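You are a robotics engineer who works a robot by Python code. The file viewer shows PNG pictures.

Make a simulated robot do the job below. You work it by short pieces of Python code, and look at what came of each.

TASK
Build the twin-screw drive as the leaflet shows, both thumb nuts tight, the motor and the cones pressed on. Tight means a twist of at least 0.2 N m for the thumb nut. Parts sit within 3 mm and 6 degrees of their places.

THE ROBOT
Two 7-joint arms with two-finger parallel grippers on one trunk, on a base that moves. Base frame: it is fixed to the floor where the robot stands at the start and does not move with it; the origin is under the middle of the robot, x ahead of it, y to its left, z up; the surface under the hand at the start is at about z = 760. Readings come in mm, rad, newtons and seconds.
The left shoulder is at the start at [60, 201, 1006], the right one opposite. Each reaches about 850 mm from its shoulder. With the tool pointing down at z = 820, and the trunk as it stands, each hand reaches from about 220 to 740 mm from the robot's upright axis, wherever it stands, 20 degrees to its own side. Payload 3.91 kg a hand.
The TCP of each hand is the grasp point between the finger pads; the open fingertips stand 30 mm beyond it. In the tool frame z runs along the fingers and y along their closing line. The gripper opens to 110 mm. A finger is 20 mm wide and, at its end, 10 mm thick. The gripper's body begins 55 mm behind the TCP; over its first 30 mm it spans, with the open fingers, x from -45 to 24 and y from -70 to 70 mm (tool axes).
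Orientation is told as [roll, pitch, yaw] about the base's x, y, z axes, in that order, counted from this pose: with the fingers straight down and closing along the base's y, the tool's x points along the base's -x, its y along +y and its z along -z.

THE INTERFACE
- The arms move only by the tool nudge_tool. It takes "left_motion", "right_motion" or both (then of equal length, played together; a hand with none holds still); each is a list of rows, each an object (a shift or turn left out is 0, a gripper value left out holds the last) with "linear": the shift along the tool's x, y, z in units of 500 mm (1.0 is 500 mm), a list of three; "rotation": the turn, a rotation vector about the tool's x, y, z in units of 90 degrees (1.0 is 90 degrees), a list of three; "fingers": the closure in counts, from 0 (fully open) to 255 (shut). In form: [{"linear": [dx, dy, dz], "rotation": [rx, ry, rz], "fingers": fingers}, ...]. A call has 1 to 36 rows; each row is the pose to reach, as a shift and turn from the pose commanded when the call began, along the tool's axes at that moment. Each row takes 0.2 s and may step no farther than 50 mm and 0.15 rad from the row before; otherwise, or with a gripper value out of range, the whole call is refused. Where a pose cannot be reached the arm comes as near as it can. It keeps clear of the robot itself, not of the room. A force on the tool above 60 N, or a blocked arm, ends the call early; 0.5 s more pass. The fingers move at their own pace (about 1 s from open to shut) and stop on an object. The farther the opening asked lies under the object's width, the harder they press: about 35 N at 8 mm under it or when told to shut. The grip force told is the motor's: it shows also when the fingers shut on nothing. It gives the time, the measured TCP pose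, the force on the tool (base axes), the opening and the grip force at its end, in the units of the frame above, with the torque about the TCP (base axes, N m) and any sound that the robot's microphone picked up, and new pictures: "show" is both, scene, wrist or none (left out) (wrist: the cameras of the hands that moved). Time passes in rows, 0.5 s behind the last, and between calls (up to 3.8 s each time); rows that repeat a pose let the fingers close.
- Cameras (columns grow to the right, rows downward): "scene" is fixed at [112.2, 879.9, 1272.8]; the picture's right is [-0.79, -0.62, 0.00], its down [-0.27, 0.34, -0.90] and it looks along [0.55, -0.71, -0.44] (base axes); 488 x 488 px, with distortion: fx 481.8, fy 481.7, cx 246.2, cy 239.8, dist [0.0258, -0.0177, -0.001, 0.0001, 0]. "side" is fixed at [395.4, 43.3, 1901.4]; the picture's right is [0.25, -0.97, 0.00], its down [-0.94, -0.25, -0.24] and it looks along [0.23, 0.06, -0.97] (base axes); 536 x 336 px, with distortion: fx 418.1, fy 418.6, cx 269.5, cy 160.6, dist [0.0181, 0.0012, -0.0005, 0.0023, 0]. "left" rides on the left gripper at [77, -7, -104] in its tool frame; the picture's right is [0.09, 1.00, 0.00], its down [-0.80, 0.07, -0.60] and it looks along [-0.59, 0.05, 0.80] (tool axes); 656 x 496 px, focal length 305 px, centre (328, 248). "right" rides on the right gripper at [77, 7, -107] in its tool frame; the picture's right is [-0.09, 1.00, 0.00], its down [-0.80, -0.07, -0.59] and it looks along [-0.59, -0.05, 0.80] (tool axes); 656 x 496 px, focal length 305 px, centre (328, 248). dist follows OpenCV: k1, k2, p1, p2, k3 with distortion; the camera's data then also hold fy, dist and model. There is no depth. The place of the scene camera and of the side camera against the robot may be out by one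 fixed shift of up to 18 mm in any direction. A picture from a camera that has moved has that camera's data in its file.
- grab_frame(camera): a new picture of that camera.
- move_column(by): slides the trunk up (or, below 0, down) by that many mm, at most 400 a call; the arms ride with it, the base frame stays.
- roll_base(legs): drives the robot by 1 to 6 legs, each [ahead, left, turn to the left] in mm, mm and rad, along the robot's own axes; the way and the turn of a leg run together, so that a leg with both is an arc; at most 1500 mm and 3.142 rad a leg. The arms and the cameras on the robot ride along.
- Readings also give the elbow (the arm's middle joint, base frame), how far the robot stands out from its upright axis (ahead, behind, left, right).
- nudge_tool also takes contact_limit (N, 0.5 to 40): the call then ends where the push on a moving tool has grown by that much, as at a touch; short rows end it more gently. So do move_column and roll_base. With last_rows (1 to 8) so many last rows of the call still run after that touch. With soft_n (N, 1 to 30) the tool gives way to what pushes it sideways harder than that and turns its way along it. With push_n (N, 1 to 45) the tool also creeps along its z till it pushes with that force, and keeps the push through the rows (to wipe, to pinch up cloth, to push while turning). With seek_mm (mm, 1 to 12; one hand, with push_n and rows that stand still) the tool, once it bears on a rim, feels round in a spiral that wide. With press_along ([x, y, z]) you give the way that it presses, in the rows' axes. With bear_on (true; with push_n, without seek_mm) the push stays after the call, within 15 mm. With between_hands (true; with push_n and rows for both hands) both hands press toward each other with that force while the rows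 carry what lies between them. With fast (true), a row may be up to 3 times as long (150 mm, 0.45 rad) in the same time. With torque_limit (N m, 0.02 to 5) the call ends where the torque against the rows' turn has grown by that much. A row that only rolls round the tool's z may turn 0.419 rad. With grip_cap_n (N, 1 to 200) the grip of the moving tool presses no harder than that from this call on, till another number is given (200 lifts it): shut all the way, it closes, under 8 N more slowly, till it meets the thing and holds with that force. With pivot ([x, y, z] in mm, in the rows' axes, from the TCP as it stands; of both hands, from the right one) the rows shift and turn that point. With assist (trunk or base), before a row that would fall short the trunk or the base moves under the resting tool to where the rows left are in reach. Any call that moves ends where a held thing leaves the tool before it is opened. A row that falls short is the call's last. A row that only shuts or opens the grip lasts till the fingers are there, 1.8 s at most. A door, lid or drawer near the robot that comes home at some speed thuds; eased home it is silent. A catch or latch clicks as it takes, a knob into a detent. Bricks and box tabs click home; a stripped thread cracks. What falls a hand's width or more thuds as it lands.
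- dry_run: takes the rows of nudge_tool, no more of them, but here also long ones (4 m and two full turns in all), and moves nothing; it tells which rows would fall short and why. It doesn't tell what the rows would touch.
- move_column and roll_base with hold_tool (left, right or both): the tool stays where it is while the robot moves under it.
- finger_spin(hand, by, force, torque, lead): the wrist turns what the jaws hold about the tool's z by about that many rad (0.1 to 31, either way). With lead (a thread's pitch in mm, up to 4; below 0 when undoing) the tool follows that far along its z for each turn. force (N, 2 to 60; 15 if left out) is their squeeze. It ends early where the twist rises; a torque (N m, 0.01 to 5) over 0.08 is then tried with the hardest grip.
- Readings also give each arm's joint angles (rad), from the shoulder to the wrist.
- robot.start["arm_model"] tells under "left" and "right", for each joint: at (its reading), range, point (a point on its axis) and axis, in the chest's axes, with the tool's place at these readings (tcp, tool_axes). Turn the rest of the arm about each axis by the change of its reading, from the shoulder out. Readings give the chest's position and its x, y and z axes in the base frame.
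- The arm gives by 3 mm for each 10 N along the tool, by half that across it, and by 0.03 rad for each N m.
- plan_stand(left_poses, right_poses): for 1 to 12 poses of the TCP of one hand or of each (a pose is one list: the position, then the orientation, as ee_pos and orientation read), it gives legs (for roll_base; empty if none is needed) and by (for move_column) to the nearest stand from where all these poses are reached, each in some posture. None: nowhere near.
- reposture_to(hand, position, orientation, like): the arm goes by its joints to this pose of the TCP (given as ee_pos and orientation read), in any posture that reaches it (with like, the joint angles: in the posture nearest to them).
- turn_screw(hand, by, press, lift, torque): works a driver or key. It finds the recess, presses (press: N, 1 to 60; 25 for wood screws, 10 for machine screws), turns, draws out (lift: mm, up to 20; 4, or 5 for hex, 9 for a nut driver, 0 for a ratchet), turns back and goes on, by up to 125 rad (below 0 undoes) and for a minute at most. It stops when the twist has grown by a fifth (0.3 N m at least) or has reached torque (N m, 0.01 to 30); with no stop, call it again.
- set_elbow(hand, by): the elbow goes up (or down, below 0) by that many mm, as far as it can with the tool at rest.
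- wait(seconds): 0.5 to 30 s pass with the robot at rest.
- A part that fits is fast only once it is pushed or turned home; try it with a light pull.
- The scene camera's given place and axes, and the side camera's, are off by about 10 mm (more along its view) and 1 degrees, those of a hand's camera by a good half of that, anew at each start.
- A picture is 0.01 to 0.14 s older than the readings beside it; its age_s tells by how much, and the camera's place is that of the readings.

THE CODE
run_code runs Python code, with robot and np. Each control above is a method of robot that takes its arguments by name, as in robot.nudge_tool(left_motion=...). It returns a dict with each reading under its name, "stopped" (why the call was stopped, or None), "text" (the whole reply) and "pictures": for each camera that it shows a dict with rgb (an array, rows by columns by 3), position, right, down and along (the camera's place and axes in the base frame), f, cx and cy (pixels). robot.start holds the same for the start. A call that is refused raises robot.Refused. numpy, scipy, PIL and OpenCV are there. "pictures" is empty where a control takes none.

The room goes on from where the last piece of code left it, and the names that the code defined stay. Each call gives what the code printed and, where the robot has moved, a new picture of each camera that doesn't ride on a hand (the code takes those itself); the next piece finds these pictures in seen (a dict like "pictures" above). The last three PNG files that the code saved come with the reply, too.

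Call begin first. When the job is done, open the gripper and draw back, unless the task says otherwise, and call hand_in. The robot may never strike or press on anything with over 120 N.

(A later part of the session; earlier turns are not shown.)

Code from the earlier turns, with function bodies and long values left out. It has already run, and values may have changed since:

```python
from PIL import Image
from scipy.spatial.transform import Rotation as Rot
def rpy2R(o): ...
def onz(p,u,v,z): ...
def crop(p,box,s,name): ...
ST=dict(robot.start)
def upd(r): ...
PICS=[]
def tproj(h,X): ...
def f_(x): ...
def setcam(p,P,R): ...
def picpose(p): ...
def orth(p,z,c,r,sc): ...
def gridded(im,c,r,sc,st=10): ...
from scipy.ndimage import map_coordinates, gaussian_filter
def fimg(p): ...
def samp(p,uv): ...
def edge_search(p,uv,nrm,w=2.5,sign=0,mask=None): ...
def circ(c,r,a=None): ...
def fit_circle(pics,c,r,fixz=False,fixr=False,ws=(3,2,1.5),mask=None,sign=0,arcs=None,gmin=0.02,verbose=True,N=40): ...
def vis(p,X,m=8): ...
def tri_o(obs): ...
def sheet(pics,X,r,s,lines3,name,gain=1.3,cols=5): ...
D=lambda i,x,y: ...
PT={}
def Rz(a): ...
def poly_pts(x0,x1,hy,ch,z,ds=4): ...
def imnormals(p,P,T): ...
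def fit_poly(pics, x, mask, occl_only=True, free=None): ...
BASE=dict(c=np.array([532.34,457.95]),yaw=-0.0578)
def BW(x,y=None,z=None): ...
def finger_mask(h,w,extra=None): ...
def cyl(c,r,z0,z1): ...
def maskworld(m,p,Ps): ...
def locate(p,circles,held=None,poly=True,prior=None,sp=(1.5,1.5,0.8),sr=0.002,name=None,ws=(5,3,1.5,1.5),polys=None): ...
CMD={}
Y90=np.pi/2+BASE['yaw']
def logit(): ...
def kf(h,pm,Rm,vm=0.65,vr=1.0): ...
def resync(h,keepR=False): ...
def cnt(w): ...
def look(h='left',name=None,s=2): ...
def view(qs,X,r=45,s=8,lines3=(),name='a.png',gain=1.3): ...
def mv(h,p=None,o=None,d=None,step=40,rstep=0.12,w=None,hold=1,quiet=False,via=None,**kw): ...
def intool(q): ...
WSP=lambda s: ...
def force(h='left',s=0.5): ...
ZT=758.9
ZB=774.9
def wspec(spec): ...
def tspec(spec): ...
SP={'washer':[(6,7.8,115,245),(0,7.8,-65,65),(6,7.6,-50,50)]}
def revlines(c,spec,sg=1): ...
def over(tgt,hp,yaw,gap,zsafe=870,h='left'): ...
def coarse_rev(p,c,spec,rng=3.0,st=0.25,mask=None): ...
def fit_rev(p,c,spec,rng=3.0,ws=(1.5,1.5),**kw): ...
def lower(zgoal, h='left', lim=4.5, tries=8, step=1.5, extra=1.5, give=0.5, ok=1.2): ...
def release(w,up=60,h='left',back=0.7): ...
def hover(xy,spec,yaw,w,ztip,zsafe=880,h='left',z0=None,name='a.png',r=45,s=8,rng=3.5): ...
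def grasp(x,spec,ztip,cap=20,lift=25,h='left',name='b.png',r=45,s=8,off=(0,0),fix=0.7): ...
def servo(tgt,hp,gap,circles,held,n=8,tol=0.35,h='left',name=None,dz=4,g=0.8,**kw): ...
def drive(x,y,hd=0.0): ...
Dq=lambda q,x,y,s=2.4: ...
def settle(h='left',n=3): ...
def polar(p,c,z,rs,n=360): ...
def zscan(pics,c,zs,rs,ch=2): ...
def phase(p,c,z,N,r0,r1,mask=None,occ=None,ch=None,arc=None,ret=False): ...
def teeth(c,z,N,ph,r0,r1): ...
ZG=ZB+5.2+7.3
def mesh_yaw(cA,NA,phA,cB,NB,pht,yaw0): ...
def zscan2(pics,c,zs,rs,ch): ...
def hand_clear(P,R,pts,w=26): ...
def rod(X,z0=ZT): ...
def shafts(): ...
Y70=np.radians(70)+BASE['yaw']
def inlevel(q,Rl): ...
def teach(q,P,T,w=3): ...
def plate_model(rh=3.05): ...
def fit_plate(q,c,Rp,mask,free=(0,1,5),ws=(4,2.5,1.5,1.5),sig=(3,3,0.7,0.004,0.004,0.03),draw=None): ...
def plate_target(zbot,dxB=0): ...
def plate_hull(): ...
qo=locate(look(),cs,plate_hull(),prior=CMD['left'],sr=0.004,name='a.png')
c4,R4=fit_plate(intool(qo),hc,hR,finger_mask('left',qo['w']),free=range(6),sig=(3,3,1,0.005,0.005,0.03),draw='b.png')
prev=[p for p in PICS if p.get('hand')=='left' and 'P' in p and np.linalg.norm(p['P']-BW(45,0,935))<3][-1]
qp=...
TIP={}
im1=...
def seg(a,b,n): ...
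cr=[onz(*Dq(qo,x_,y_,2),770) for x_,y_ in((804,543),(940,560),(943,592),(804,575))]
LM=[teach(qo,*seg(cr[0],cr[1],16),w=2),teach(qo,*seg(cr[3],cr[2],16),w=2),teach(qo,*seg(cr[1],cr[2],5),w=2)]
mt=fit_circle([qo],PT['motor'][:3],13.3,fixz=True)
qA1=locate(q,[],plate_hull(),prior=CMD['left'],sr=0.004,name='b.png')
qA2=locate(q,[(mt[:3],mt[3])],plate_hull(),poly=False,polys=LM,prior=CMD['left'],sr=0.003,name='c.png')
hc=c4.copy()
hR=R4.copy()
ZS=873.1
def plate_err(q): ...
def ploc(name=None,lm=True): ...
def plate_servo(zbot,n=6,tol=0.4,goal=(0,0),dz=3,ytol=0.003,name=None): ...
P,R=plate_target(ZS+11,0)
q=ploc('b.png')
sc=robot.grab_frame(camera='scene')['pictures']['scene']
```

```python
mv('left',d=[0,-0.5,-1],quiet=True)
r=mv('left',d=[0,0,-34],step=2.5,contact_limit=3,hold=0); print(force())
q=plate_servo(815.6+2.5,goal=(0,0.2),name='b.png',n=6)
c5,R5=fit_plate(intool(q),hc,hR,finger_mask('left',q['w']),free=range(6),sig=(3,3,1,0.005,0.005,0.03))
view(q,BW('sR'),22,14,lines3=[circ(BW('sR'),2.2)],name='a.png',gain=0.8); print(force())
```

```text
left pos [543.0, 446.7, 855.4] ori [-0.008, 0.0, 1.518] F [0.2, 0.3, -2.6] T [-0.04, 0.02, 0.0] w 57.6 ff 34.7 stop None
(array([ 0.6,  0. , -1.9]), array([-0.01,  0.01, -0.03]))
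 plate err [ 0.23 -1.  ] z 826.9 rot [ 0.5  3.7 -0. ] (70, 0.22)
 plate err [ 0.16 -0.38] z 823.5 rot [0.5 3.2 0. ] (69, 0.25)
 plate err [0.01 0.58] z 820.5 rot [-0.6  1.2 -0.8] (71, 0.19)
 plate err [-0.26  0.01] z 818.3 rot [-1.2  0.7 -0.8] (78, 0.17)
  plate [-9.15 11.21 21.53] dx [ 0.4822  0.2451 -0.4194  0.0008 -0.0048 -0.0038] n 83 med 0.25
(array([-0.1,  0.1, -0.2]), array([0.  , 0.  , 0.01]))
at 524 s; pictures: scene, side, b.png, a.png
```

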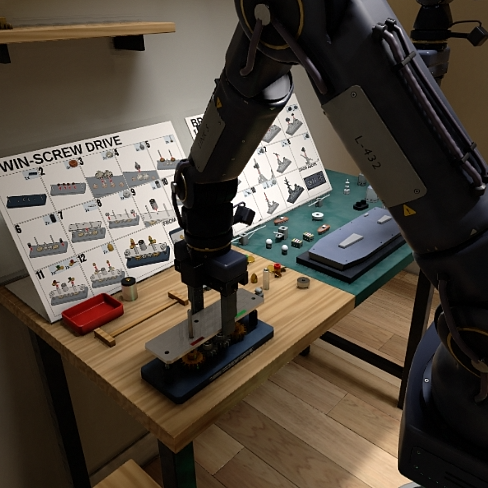

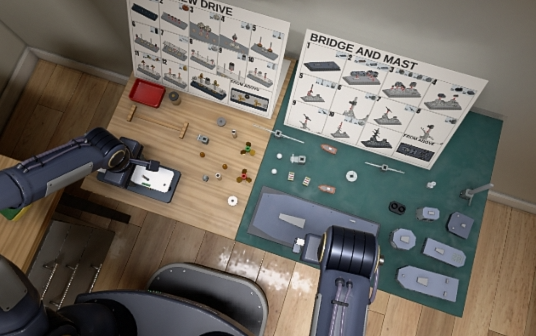

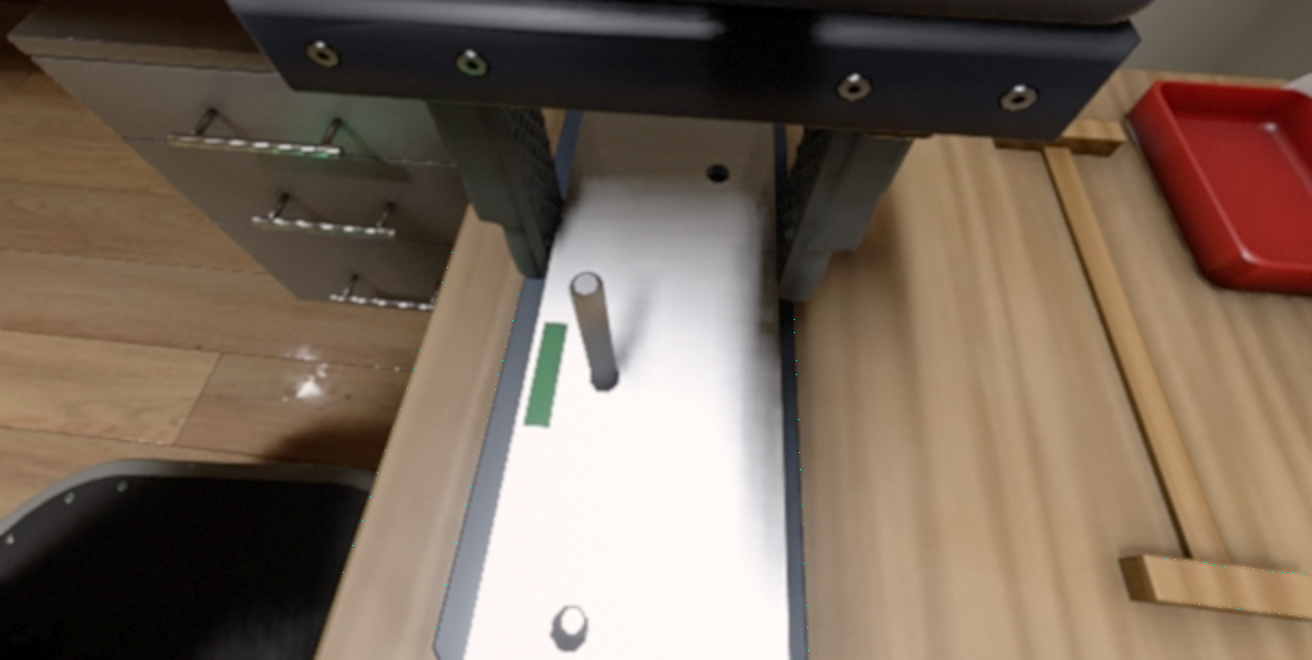

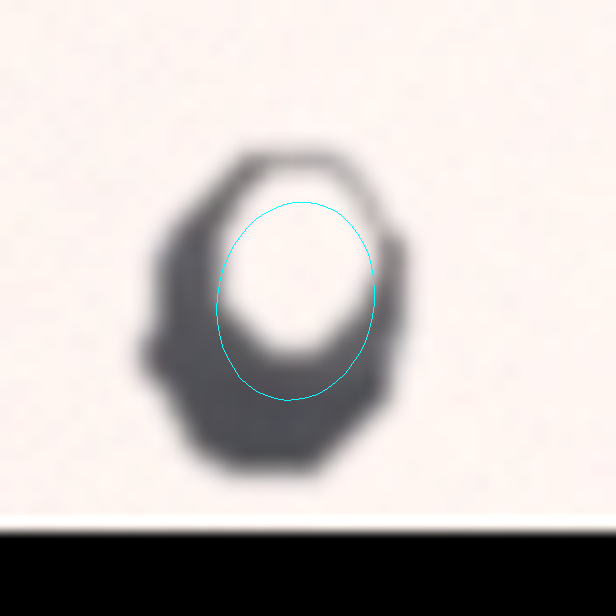

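```python
def stud_err(q):
    tq=intool(q); zt=q['Rt'].T@(BW('sR')-q['P'])
    s=fit_circle([tq],zt,2.1,fixz=True,fixr=True,ws=(4,2.5,1.5),sign=-1,verbose=False)
    hole=np.array([0,-92,0])@hR.T+hc
    hh=fit_circle([tq],hole,3.05,fixz=True,ws=(2,1.5),sign=1,verbose=False)
    d=q['Rt']@np.r_[(s[:2]-hh[:2]),0]; print('  stud-hole',(Rz(-BASE['yaw'])@d)[:2].round(2),'hole vs model',(hh[:3]-hole).round(2),hh[3].round(2))
    return d,s,hh
d,s_,hh=stud_err(q)
for i in range(3):
    if np.linalg.norm(d[:2])<0.35: break
    mv('left',d=np.r_[d[:2]*0.85,0],quiet=True); q=ploc(); d,s_,hh=stud_err(q); print(plate_err(q),force()[0])
view(intool(q),s_[:3],22,14,lines3=[circ(s_[:3],2.1),circ(hh[:3],hh[3])],name='a.png',gain=0.8);
```

```text
stud-hole [-0.61  0.88] hole vs model [ 0.24 -0.12  0.  ] 3.41
  stud-hole [-0.62  0.42] hole vs model [ 0.33 -0.1   0.  ] 3.37
(array([-0.3126891 , -0.83164952]), np.float64(818.1962016177145), array([-0.00149087,  0.0010033 , -0.00064837])) [ 0.2  0.4 -1.7]
  stud-hole [ 0.56 -0.16] hole vs model [ 0.35 -0.16  0.  ] 3.39
(array([ 0.90675091, -1.58409232]), np.float64(818.9261829980331), array([-0.00148114,  0.00067054, -0.00017389])) [-0.3 -0.7 -1.4]
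  stud-hole [0.32 0.45] hole vs model [ 0.34 -0.16  0.  ] 3.35
(array([ 0.7488711 , -0.85608245]), np.float64(818.8461337162047), array([-0.0019477 ,  0.00073164, -0.00040177])) [ 0.3  0.8 -0.6]
at 527 s; pictures: scene, side, a.png
```

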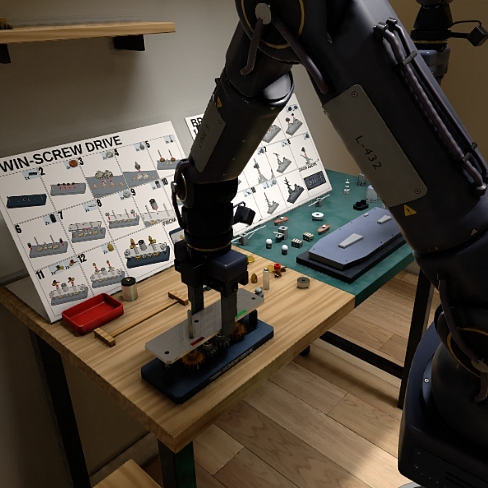

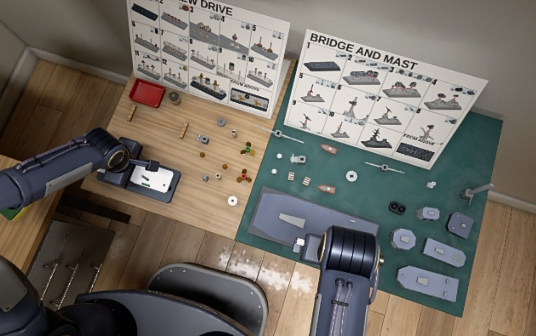

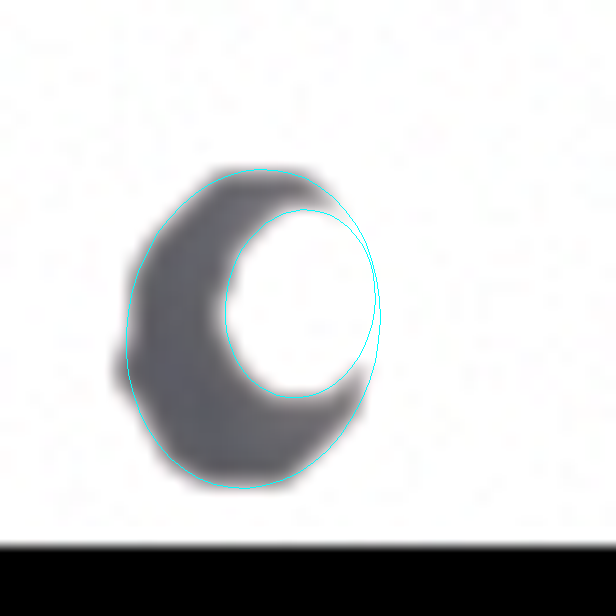

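```python
mv('left',d=[0.2,0.2,-0.5],quiet=True,hold=0)
ok=lower(ZB+24+5+hc[2],step=1.0,lim=4); print(ok,force())
q=ploc('b.png'); print(plate_err(q),ZB+24)
c5,R5=fit_plate(intool(q),hc,hR,finger_mask('left',q['w']),free=range(6),sig=(3,3,1,0.02,0.02,0.03))
sc=robot.grab_frame(camera='scene')['pictures']['scene']; crop(sc,(130,260,290,410),6,'a.png')
```

```text
lower: z 829.7 to go 3.8 F [-0.6 -0.2 -2. ] stop w 57.6
 lower: z 824.8 to go -1.1 F [-1.8 -1.7 -1.6]  w 57.6
True (array([-2. , -0.9, -1.8]), array([-0.1 ,  0.07, -0.08]))
(array([-0.2067596 , -1.23635408]), np.float64(798.2821663686506), array([-0.00053705,  0.00049483,  0.00140204])) 798.9
  plate [-9.59 11.07 21.96] dx [ 0.0415  0.1108  0.0115 -0.0094 -0.0008 -0.0027] n 76 med 0.17
at 535 s; pictures: scene, side, b.png, a.png
```

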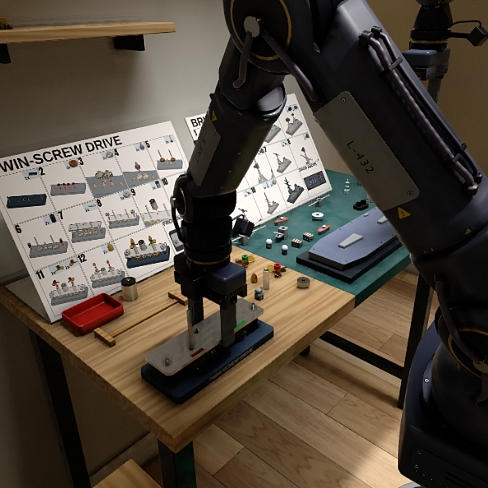

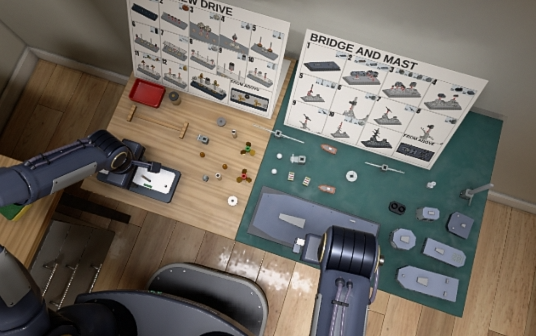

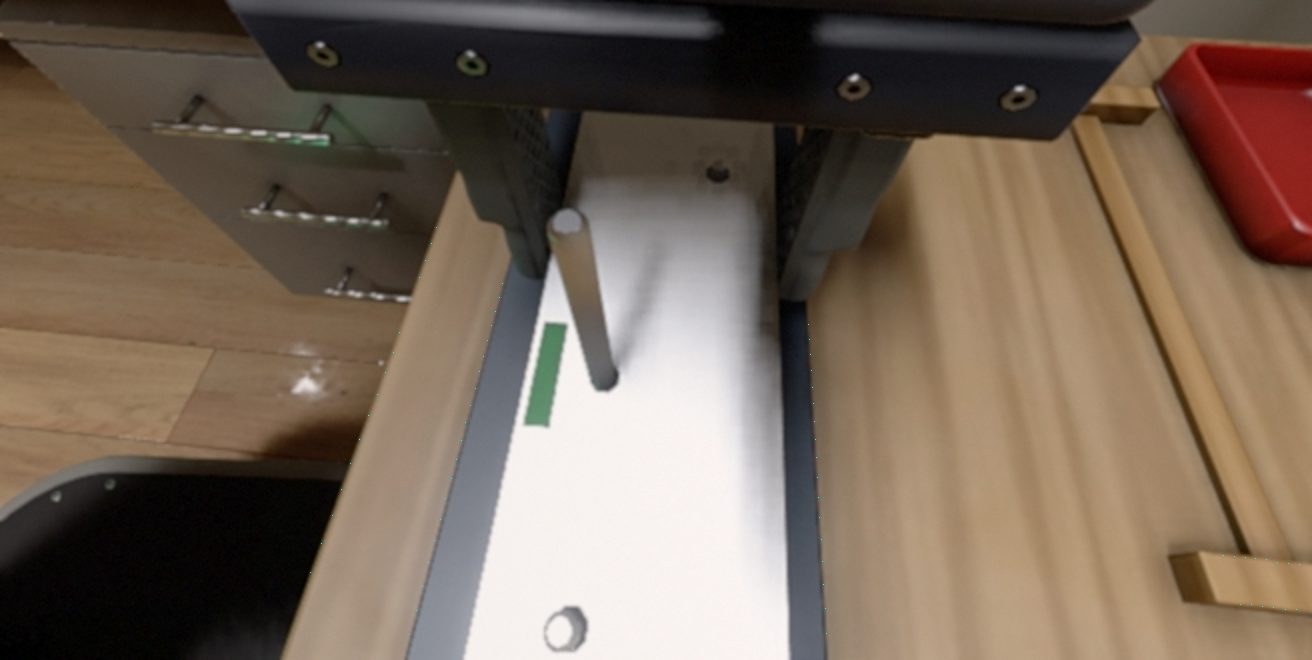

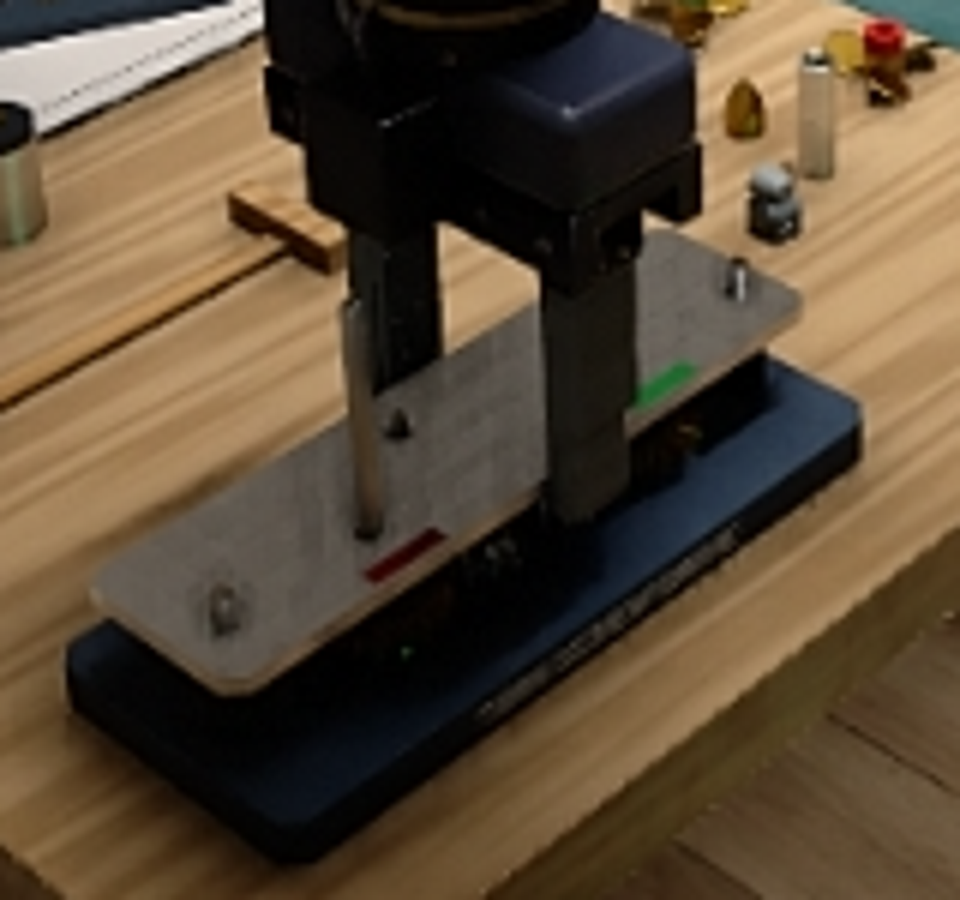

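```python
for i in range(4):
    mv('left',d=[-0.15,-0.1,-0.9],quiet=True); F,T=force(); print(ST['left_ee_pos'],F,T)
    if F[2]>0.8: break
q=ploc(); print(plate_err(q))
mv('left',w=70,hold=3)
mv('left',d=[0,0,115],step=10)
mv('left',BW(45,0,940),[0,0,BASE['yaw']],w=80,quiet=True)
q=locate(look(),[(BW(k),2.2) for k in('sR','sL')],None,prior=CMD['left'],sr=0.004); print(q['fit'],q['dx'])
cw,Rw=fit_plate(q,BW(0,0,ZB+28.5),Rz(BASE['yaw']),finger_mask('left',q['w']),free=(0,1,2,5),sig=(3,3,2,0.02,0.02,0.03))
view(q,BW(8,0,ZG+25),(170,75),5,name='c.png');
```

```text
[542.2, 449.0, 824.6] [-1.1 -2.2  1.6] [0.18 0.08 0.05]
(array([-0.08935757, -1.39356672]), np.float64(797.9868972237418), array([-2.36218514e-04,  9.80176482e-05,  1.11508494e-03]))
left pos [542.7, 449.1, 823.6] ori [0.003, -0.001, 1.515] F [0.9, 0.3, 0.1] T [0.0, 0.02, 0.01] w 69.9 ff 0.0 stop None
left pos [542.1, 448.1, 938.4] ori [0.003, -0.001, 1.515] F [0.4, 0.3, 0.2] T [0.0, 0.0, -0.02] w 69.9 ff 0.0 stop None
(147, 0.23) [ 4.81939083e-01  4.02008626e-01  3.18359202e-01 -7.69364019e-04
 -1.37589853e-04 -3.14969443e-03]
  plate [532.56 458.32 803.31] dx [ 0.2232  0.3707 -0.0874  0.      0.      0.0012] n 169 med 0.21
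at 543 s; pictures: scene, side, c.png
```

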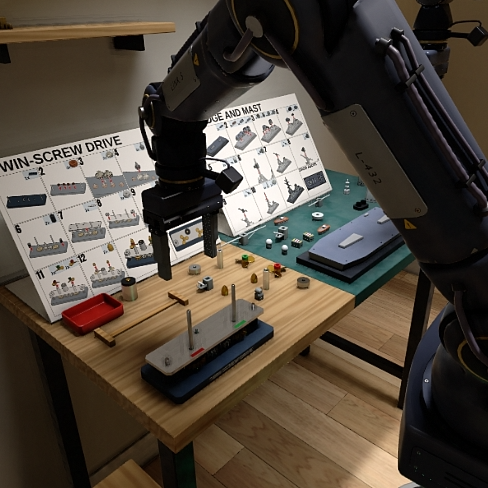

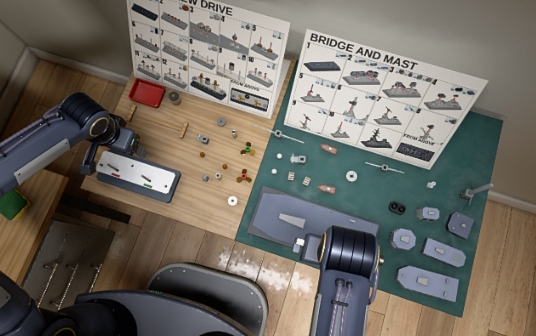

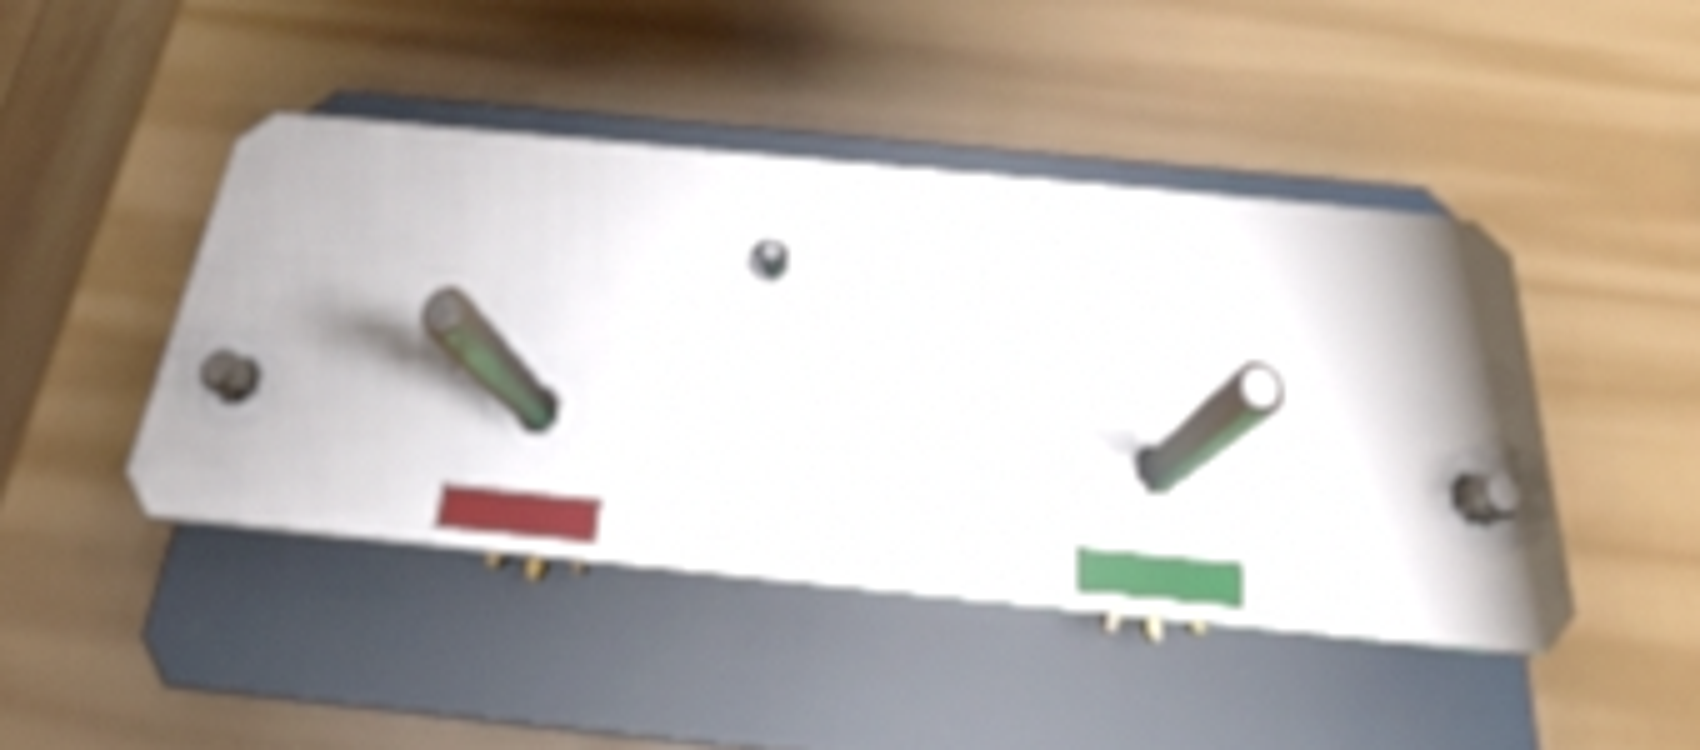

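```python
PLT=dict(c=cw.copy(),R=Rw.copy())
OCC=[np.array([[x,y,z] for x in(-20,42) for y in(-106,106) for z in(1,-6)])@Rw.T+cw]+[cyl(BW(0,y,0),4,ZB,ZS) for y in(46,-46)]
def plate_polys(cam):
    P,T,I,V=poly_pts(-18.35,40.35,104.1,5.3,0); out=np.stack([-T[:,1],T[:,0],0*T[:,0]],1); cl=(cam-PLT['c'])@PLT['R']
    far=((cl-P)*out).sum(1)<0
    return [(P[far]@PLT['R'].T+PLT['c'],T[far]@PLT['R'].T,0.7)]
def ngon_phase(q,c,r,N=12):
    a=np.linspace(0,2*np.pi,120,endpoint=False); P=circ(c,r,a); uv,n=imnormals(q,P,np.stack([-np.sin(a),np.cos(a),0*a],1)); e,g=edge_search(q,uv,n,2)
    rr=np.array([np.linalg.norm(onz(q,*u,c[2])[:2]-c[:2]) for u in e]); w=(g>0.05)&(np.abs(rr-r)<0.8); rr=rr-gaussian_filter(np.where(w,rr,r),5,mode='wrap')
    z=(rr*w*np.exp(1j*N*a)).sum(); return np.angle(z)/N,abs(z)/w.sum()*2
SP['nut']=[(11.5,12.6,115,245),(11.5,12.6,-60,60),(0,12.6,-50,50),(11.5,2.9,0,350)]
x=hover(PT['nutA'][:2],SP['nut'],Y90,38,22,zsafe=945)
q=PICS[-1]; pc,amp=ngon_phase(q,x+[0,0,11.5],12.6); print(np.degrees(pc),amp)
view(q,x+[0,0,8],45,8,lines3=teeth(x,ZT+11.5,12,pc,10,14)+revlines(x,SP['nut']),name='b.png');
```

```text
left pos [540.3, 191.0, 811.0] ori [0.004, -0.002, 1.515] F [0.2, -0.2, -1.4] T [0.0, -0.02, -0.02] w 38.4 ff 0.1 stop None
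  rev [538.52 190.56 758.9 ] n 101 / 113 med 0.33
3.076221577226354 0.17906754040819675
at 549 s; pictures: scene, side, a.png, b.png
```

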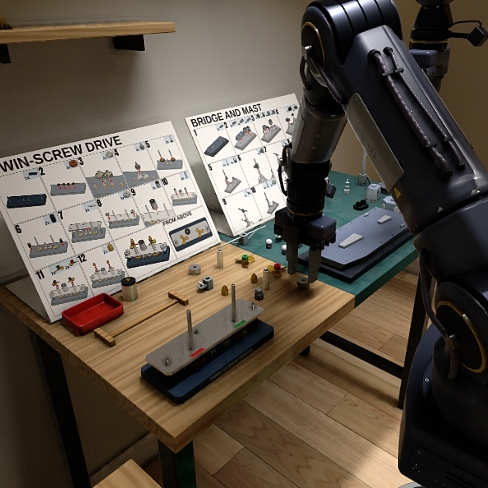

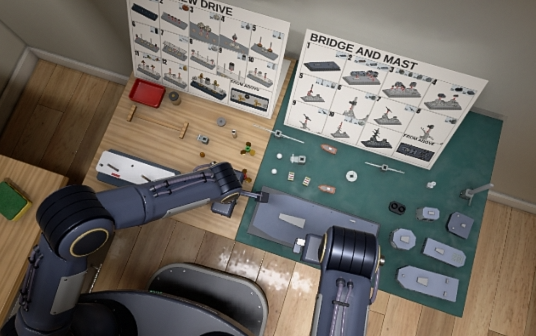

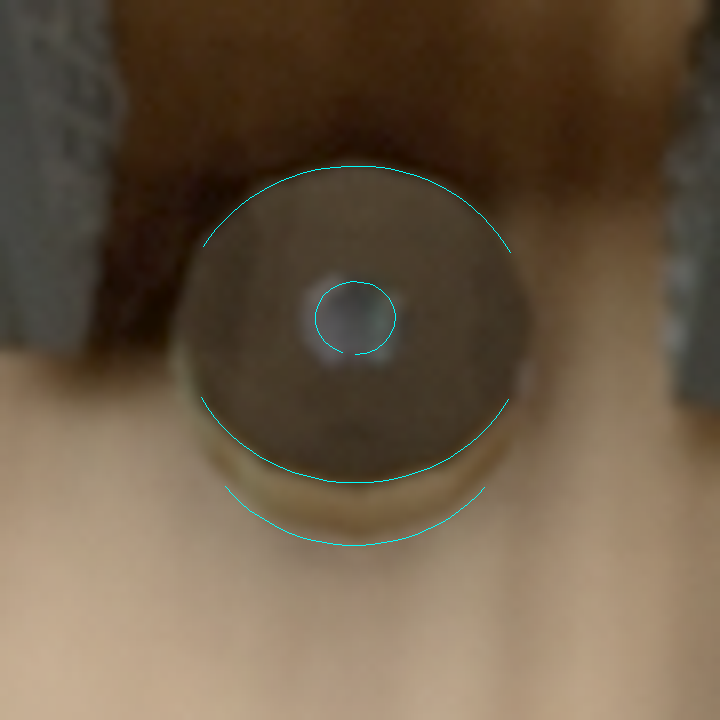

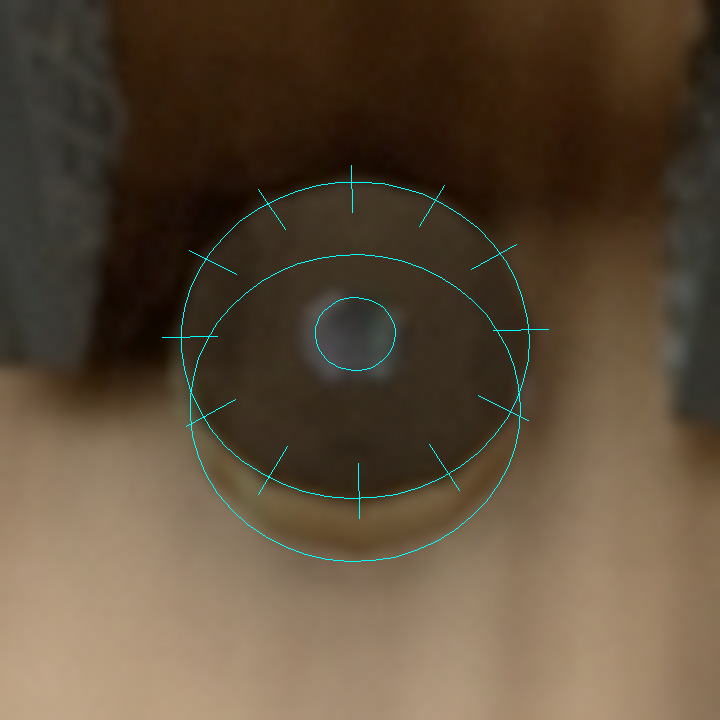

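```python
SP['nut']=[(11.5,12.6,115,245),(11.5,12.6,-60,60),(0.8,12.6,-50,50)]
mv('left',o=[0,0,pc+np.radians(75)],quiet=True)
hp=grasp(x,SP['nut'],2.8,name='a.png',cap=25,fix=0.5); print(hp)
heldN=[cyl([0,0],14,hp[2]-13,hp[2]+1)]
t_=BW('sL'); print(hand_clear(np.r_[t_[:2],803.3+hp[2]],rpy2R([0,0,Y70]),shafts(),34))
over(t_,hp,Y70,30,950)
q=look(); q=locate(q,[(t_,2.2)],heldN,prior=CMD['left'],sr=0.004,polys=plate_polys(q['position']),name='b.png'); print(q['fit'],q['dx'])
h1,L1=fit_rev(intool(q),hp,tspec(SP['nut']),rng=1.5); view(intool(q),[0,0,40],50,7,lines3=L1,name='c.png');
```

```text
left pos [538.0, 190.7, 791.3] ori [-0.002, 0.0, 1.363] F [-0.2, 0.3, 0.0] T [-0.03, 0.01, -0.03] w 38.4 ff 0.0 stop None
  rev [-0.38 -0.89 33.43] n 90 / 90 med 0.2
  rev [ 0.38 -0.25 33.78] n 90 / 90 med 0.24
left pos [538.0, 190.0, 791.9] ori [-0.003, -0.003, 1.363] F [-0.7, 0.4, 0.4] T [-0.03, 0.02, -0.02] w 24.0 ff 20.2 stop None
  rev [-0.26  0.12 33.72] n 90 / 90 med 0.24
left pos [538.3, 190.6, 818.2] ori [-0.003, -0.003, 1.363] F [-0.1, 0.5, -0.5] T [0.01, 0.01, 0.01] w 24.0 ff 20.4 stop None
  rev [-0.23  0.13 33.72] n 80 / 90 med 0.26
[-0.24700684  0.12781741 33.72409617]
[32. 30. 27. 51. 76. 74.]
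(76, 0.21) [-6.73558403e-02  9.71838518e-02  2.07070607e-01  1.32944277e-04
  3.58818740e-03  1.54154528e-03]
  rev [-0.04  0.37 33.72] n 87 / 90 med 0.35
at 561 s; pictures: scene, side, a.png, b.png, c.png
```

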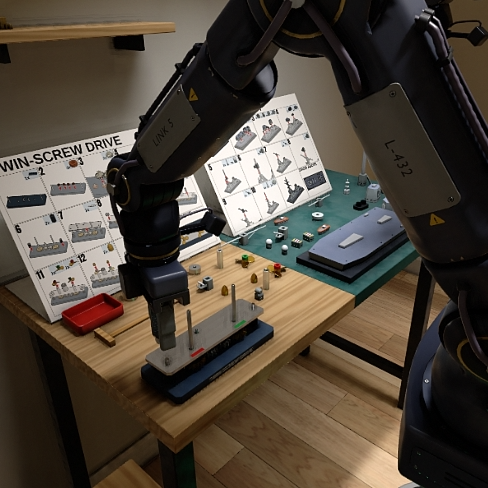

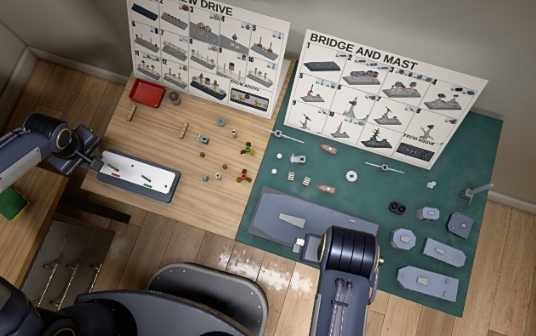

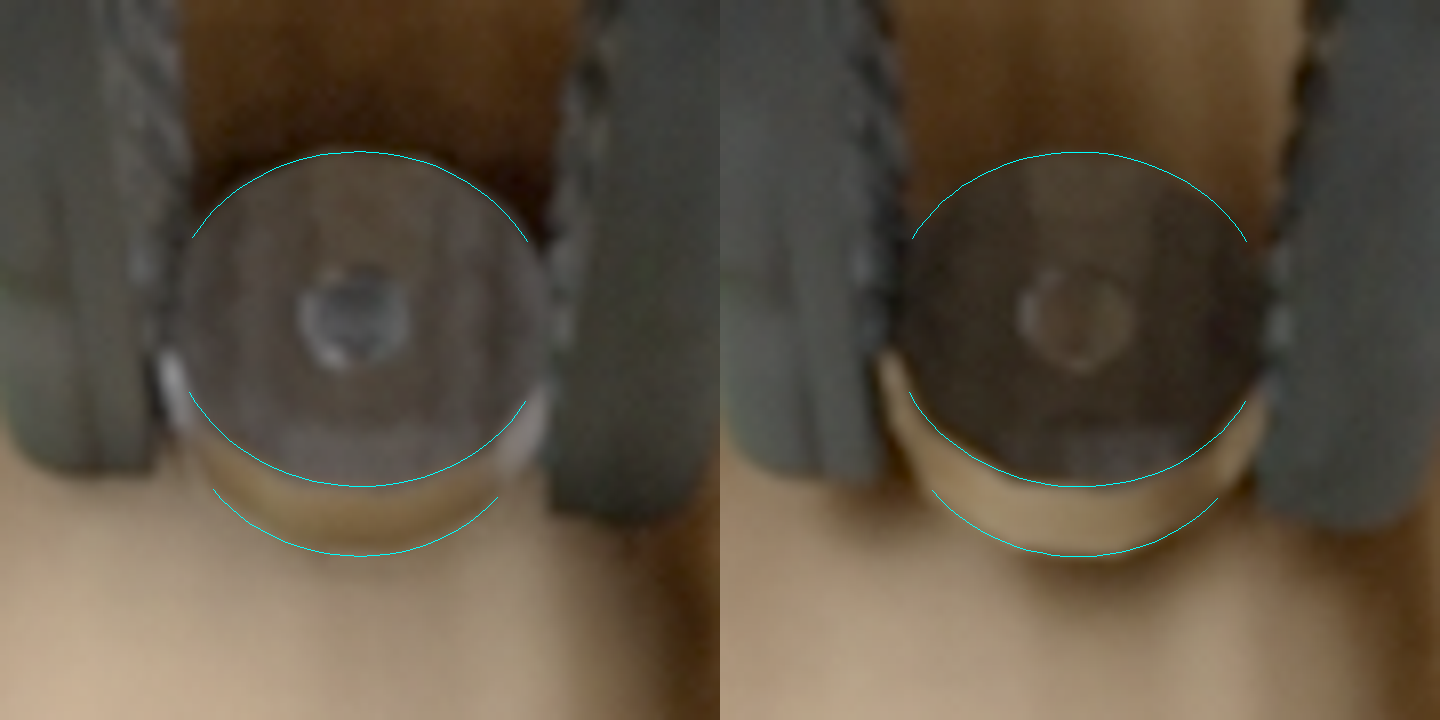

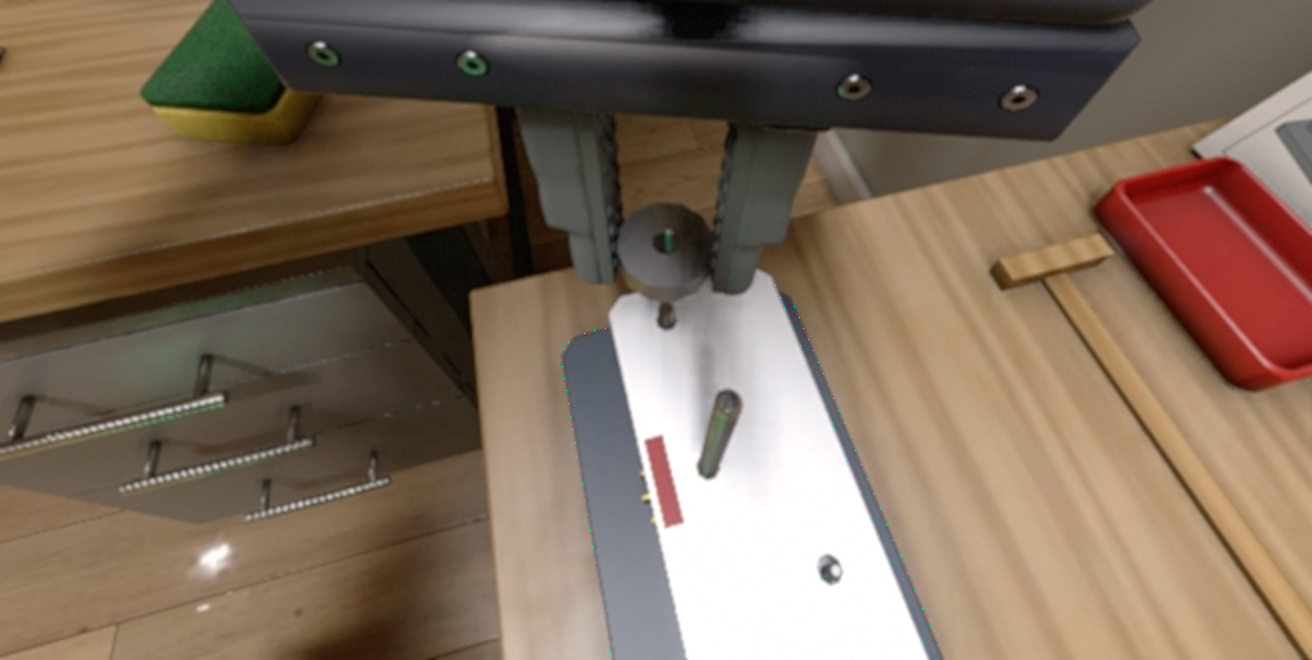

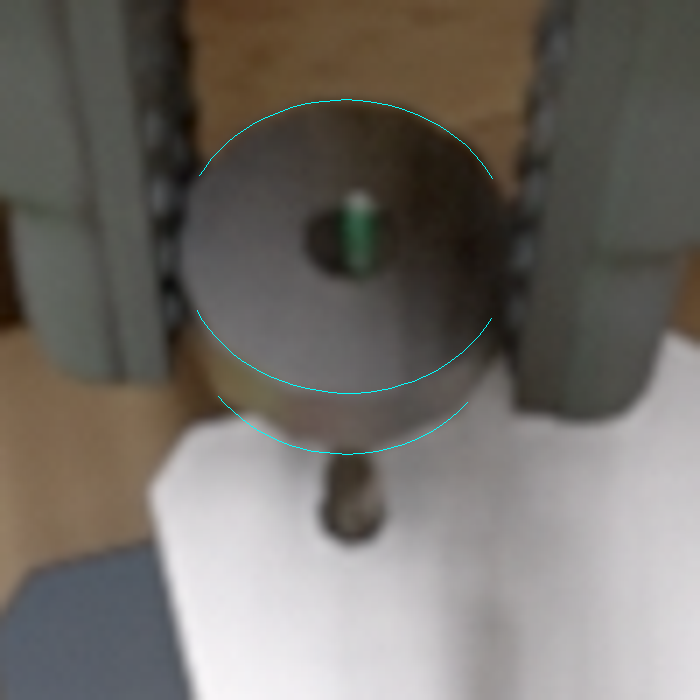

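```python
hp=np.array([-0.25,0.15,33.7])
PPH=(np.array([24,14,0])@PLT['R'].T+PLT['c'],3.3)
pp_=plate_polys(q['position'])
q=servo(t_,hp,2.5,[PPH],heldN,n=8,tol=0.35,polys=pp_)
r=mv('left',d=[0,0,-14],step=1.0,contact_limit=3,hold=0); 
mv('left',d=[0,0,-1],quiet=True); print(force())
q=locate(look(),[PPH],heldN,prior=CMD['left'],sr=0.004,polys=pp_); print(q['P'],q['P']+q['Rt']@hp-t_)
view(intool(q),[0,0,35],50,7,name='a.png',gain=1.6);
print(r['text'])
```

```text
servo err [  0.37  -0.87 -27.5 ] (95, 0.2) dx [-0.26  0.5   0.18] tilt [1.9000e-03 6.0000e-04 1.1648e+00]
 servo err [ 0.57  1.55 -7.58] (89, 0.18) dx [-0.56 -0.74 -0.06] tilt [2.0000e-03 7.0000e-04 1.1644e+00]
 servo err [ 0.15 -0.46 -3.61] (89, 0.14) dx [-0.51 -0.   -0.  ] tilt [2.2000e-03 5.0000e-04 1.1643e+00]
 servo err [-0.24  0.16 -0.06] (72, 0.25) dx [-0.21 -0.26  0.19] tilt [1.7000e-03 7.0000e-04 1.1648e+00]
left pos [538.4, 549.8, 841.9] ori [0.002, -0.001, 1.165] F [0.3, 2.4, -1.3] T [0.05, 0.0, 0.02] w 24.0 ff 20.6 stop stopped in row 11 (left hand): the force on the tool changed by as much as was asked; the commanded pose now lies on the row's line, as far along as the tool got
(array([-2.2,  5.2,  2. ]), array([ 0.09,  0.05, -0.01]))
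[537.87988504 550.11184842 842.01968386] [ 0.14911117  0.59807814 -7.28030641]
time_s: 565.7
left_ee_pos: [538.4, 549.8, 841.9]
left_orientation: [0.002, -0.001, 1.165]
left_contact_force: [0.3, 2.4, -1.3]
left_torque: [0.05, 0.0, 0.02]
left_width: 24.0
left_finger_force: 20.6
left_joint angles: [0.12, 0.541, -0.103, 1.81, -0.428, 0.766, 1.267]
left_elbow: [320.8, 571.1, 1272.7]
right_ee_pos: [446.1, -53.6, 1082.0]
right_orientation: [-0.001, 0.003, 0.001]
right_contact_force: [-0.8, -0.6, 0.5]
right_torque: [-0.02, -0.01, 0.0]
right_width: 110.2
right_finger_force: 0.0
right_joint angles: [-0.117, -0.038, -0.117, 1.74, -0.358, 1.449, 0.045]
right_elbow: [135.7, -68.4, 1326.2]
left joints allow a turn about the tool's z of: [4.712, -2.967]
trunk travel left (down, up): [-452.0, 138.0]
robot x, y, heading: [87.7, 251.9, -0.001]
stands out: [510.0, 287.0, 383.0, 380.0]
chest position: [89.1, 250.0, 1008.1]
chest axes: [[1.0, -0.0006, -0.0015], [0.0006, 1.0, -0.0002], [0.0015, 0.0002, 1.0]]
stopped in row 11 (left hand): the force on the tool changed by as much as was asked; the commanded pose now lies on the row's line, as far along as the tool got
at 567 s; pictures: scene, side, a.png
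```

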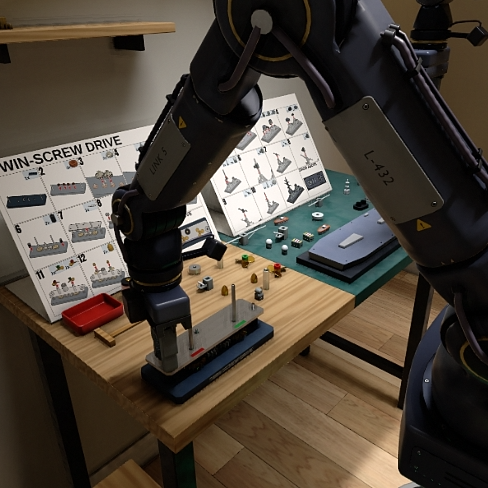

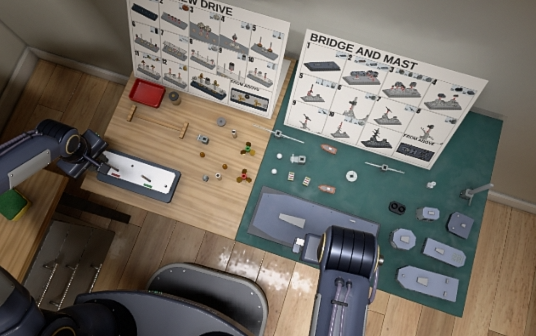

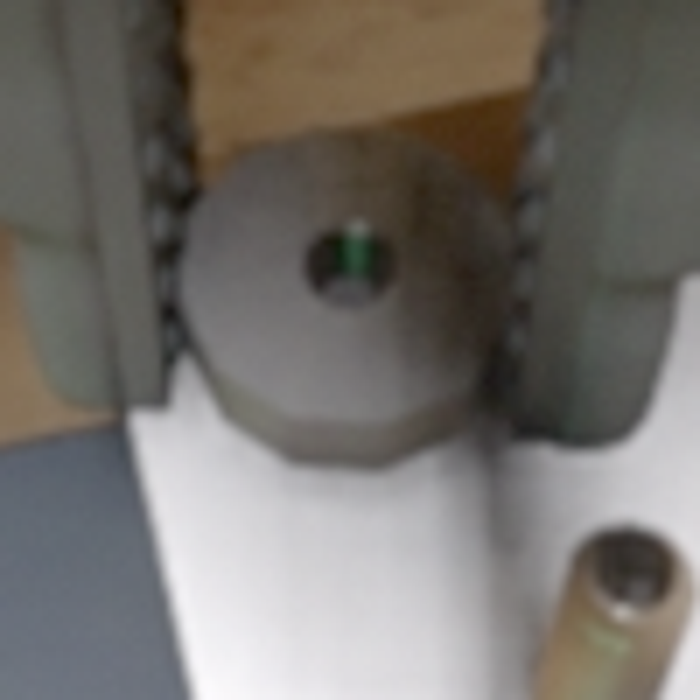

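```python
import inspect
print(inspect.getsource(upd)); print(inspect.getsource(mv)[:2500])
print(force('left')); print(ST['text'])
q=look('left','a.png',2)
```

```text
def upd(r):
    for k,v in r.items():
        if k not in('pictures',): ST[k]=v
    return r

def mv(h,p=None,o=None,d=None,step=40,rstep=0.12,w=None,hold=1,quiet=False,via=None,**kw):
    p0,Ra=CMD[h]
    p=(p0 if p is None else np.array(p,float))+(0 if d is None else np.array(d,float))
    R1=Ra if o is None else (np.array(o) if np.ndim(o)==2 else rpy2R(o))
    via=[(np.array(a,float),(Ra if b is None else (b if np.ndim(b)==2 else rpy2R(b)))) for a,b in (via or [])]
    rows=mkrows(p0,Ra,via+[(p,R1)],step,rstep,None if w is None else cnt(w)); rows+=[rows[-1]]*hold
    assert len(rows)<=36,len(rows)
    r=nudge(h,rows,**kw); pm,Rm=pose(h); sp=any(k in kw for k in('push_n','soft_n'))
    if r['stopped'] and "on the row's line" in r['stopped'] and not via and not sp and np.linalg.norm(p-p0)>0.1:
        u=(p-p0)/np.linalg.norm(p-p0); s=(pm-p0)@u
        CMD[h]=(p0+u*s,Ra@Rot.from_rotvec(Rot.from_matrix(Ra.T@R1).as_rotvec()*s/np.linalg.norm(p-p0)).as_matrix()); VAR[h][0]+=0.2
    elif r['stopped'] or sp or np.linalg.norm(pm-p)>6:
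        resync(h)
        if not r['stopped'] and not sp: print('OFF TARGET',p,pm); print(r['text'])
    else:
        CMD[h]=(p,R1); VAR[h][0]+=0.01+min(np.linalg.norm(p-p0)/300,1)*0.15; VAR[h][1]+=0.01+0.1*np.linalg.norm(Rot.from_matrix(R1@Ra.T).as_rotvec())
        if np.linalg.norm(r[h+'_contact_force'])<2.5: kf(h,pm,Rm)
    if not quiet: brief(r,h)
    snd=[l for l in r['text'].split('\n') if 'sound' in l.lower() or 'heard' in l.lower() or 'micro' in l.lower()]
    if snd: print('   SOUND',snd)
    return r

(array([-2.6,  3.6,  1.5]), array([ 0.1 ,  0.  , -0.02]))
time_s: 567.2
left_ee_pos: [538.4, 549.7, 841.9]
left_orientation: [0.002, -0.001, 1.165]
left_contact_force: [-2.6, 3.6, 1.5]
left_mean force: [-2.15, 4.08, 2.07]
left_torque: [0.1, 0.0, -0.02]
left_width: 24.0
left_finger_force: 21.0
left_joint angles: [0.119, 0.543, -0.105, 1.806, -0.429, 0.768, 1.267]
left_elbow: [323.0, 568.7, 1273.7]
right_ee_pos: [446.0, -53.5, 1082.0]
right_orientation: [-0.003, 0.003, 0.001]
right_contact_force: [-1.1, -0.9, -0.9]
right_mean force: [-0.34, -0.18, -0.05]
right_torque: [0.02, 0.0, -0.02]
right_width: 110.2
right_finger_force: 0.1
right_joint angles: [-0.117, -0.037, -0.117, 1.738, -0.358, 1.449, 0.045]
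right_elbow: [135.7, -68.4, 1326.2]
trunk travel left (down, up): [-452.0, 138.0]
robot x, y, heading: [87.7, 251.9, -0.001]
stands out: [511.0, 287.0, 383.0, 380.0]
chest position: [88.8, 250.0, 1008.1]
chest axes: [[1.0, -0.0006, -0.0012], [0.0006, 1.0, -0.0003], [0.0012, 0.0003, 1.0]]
at 567 s; pictures: scene, side, a.png
```

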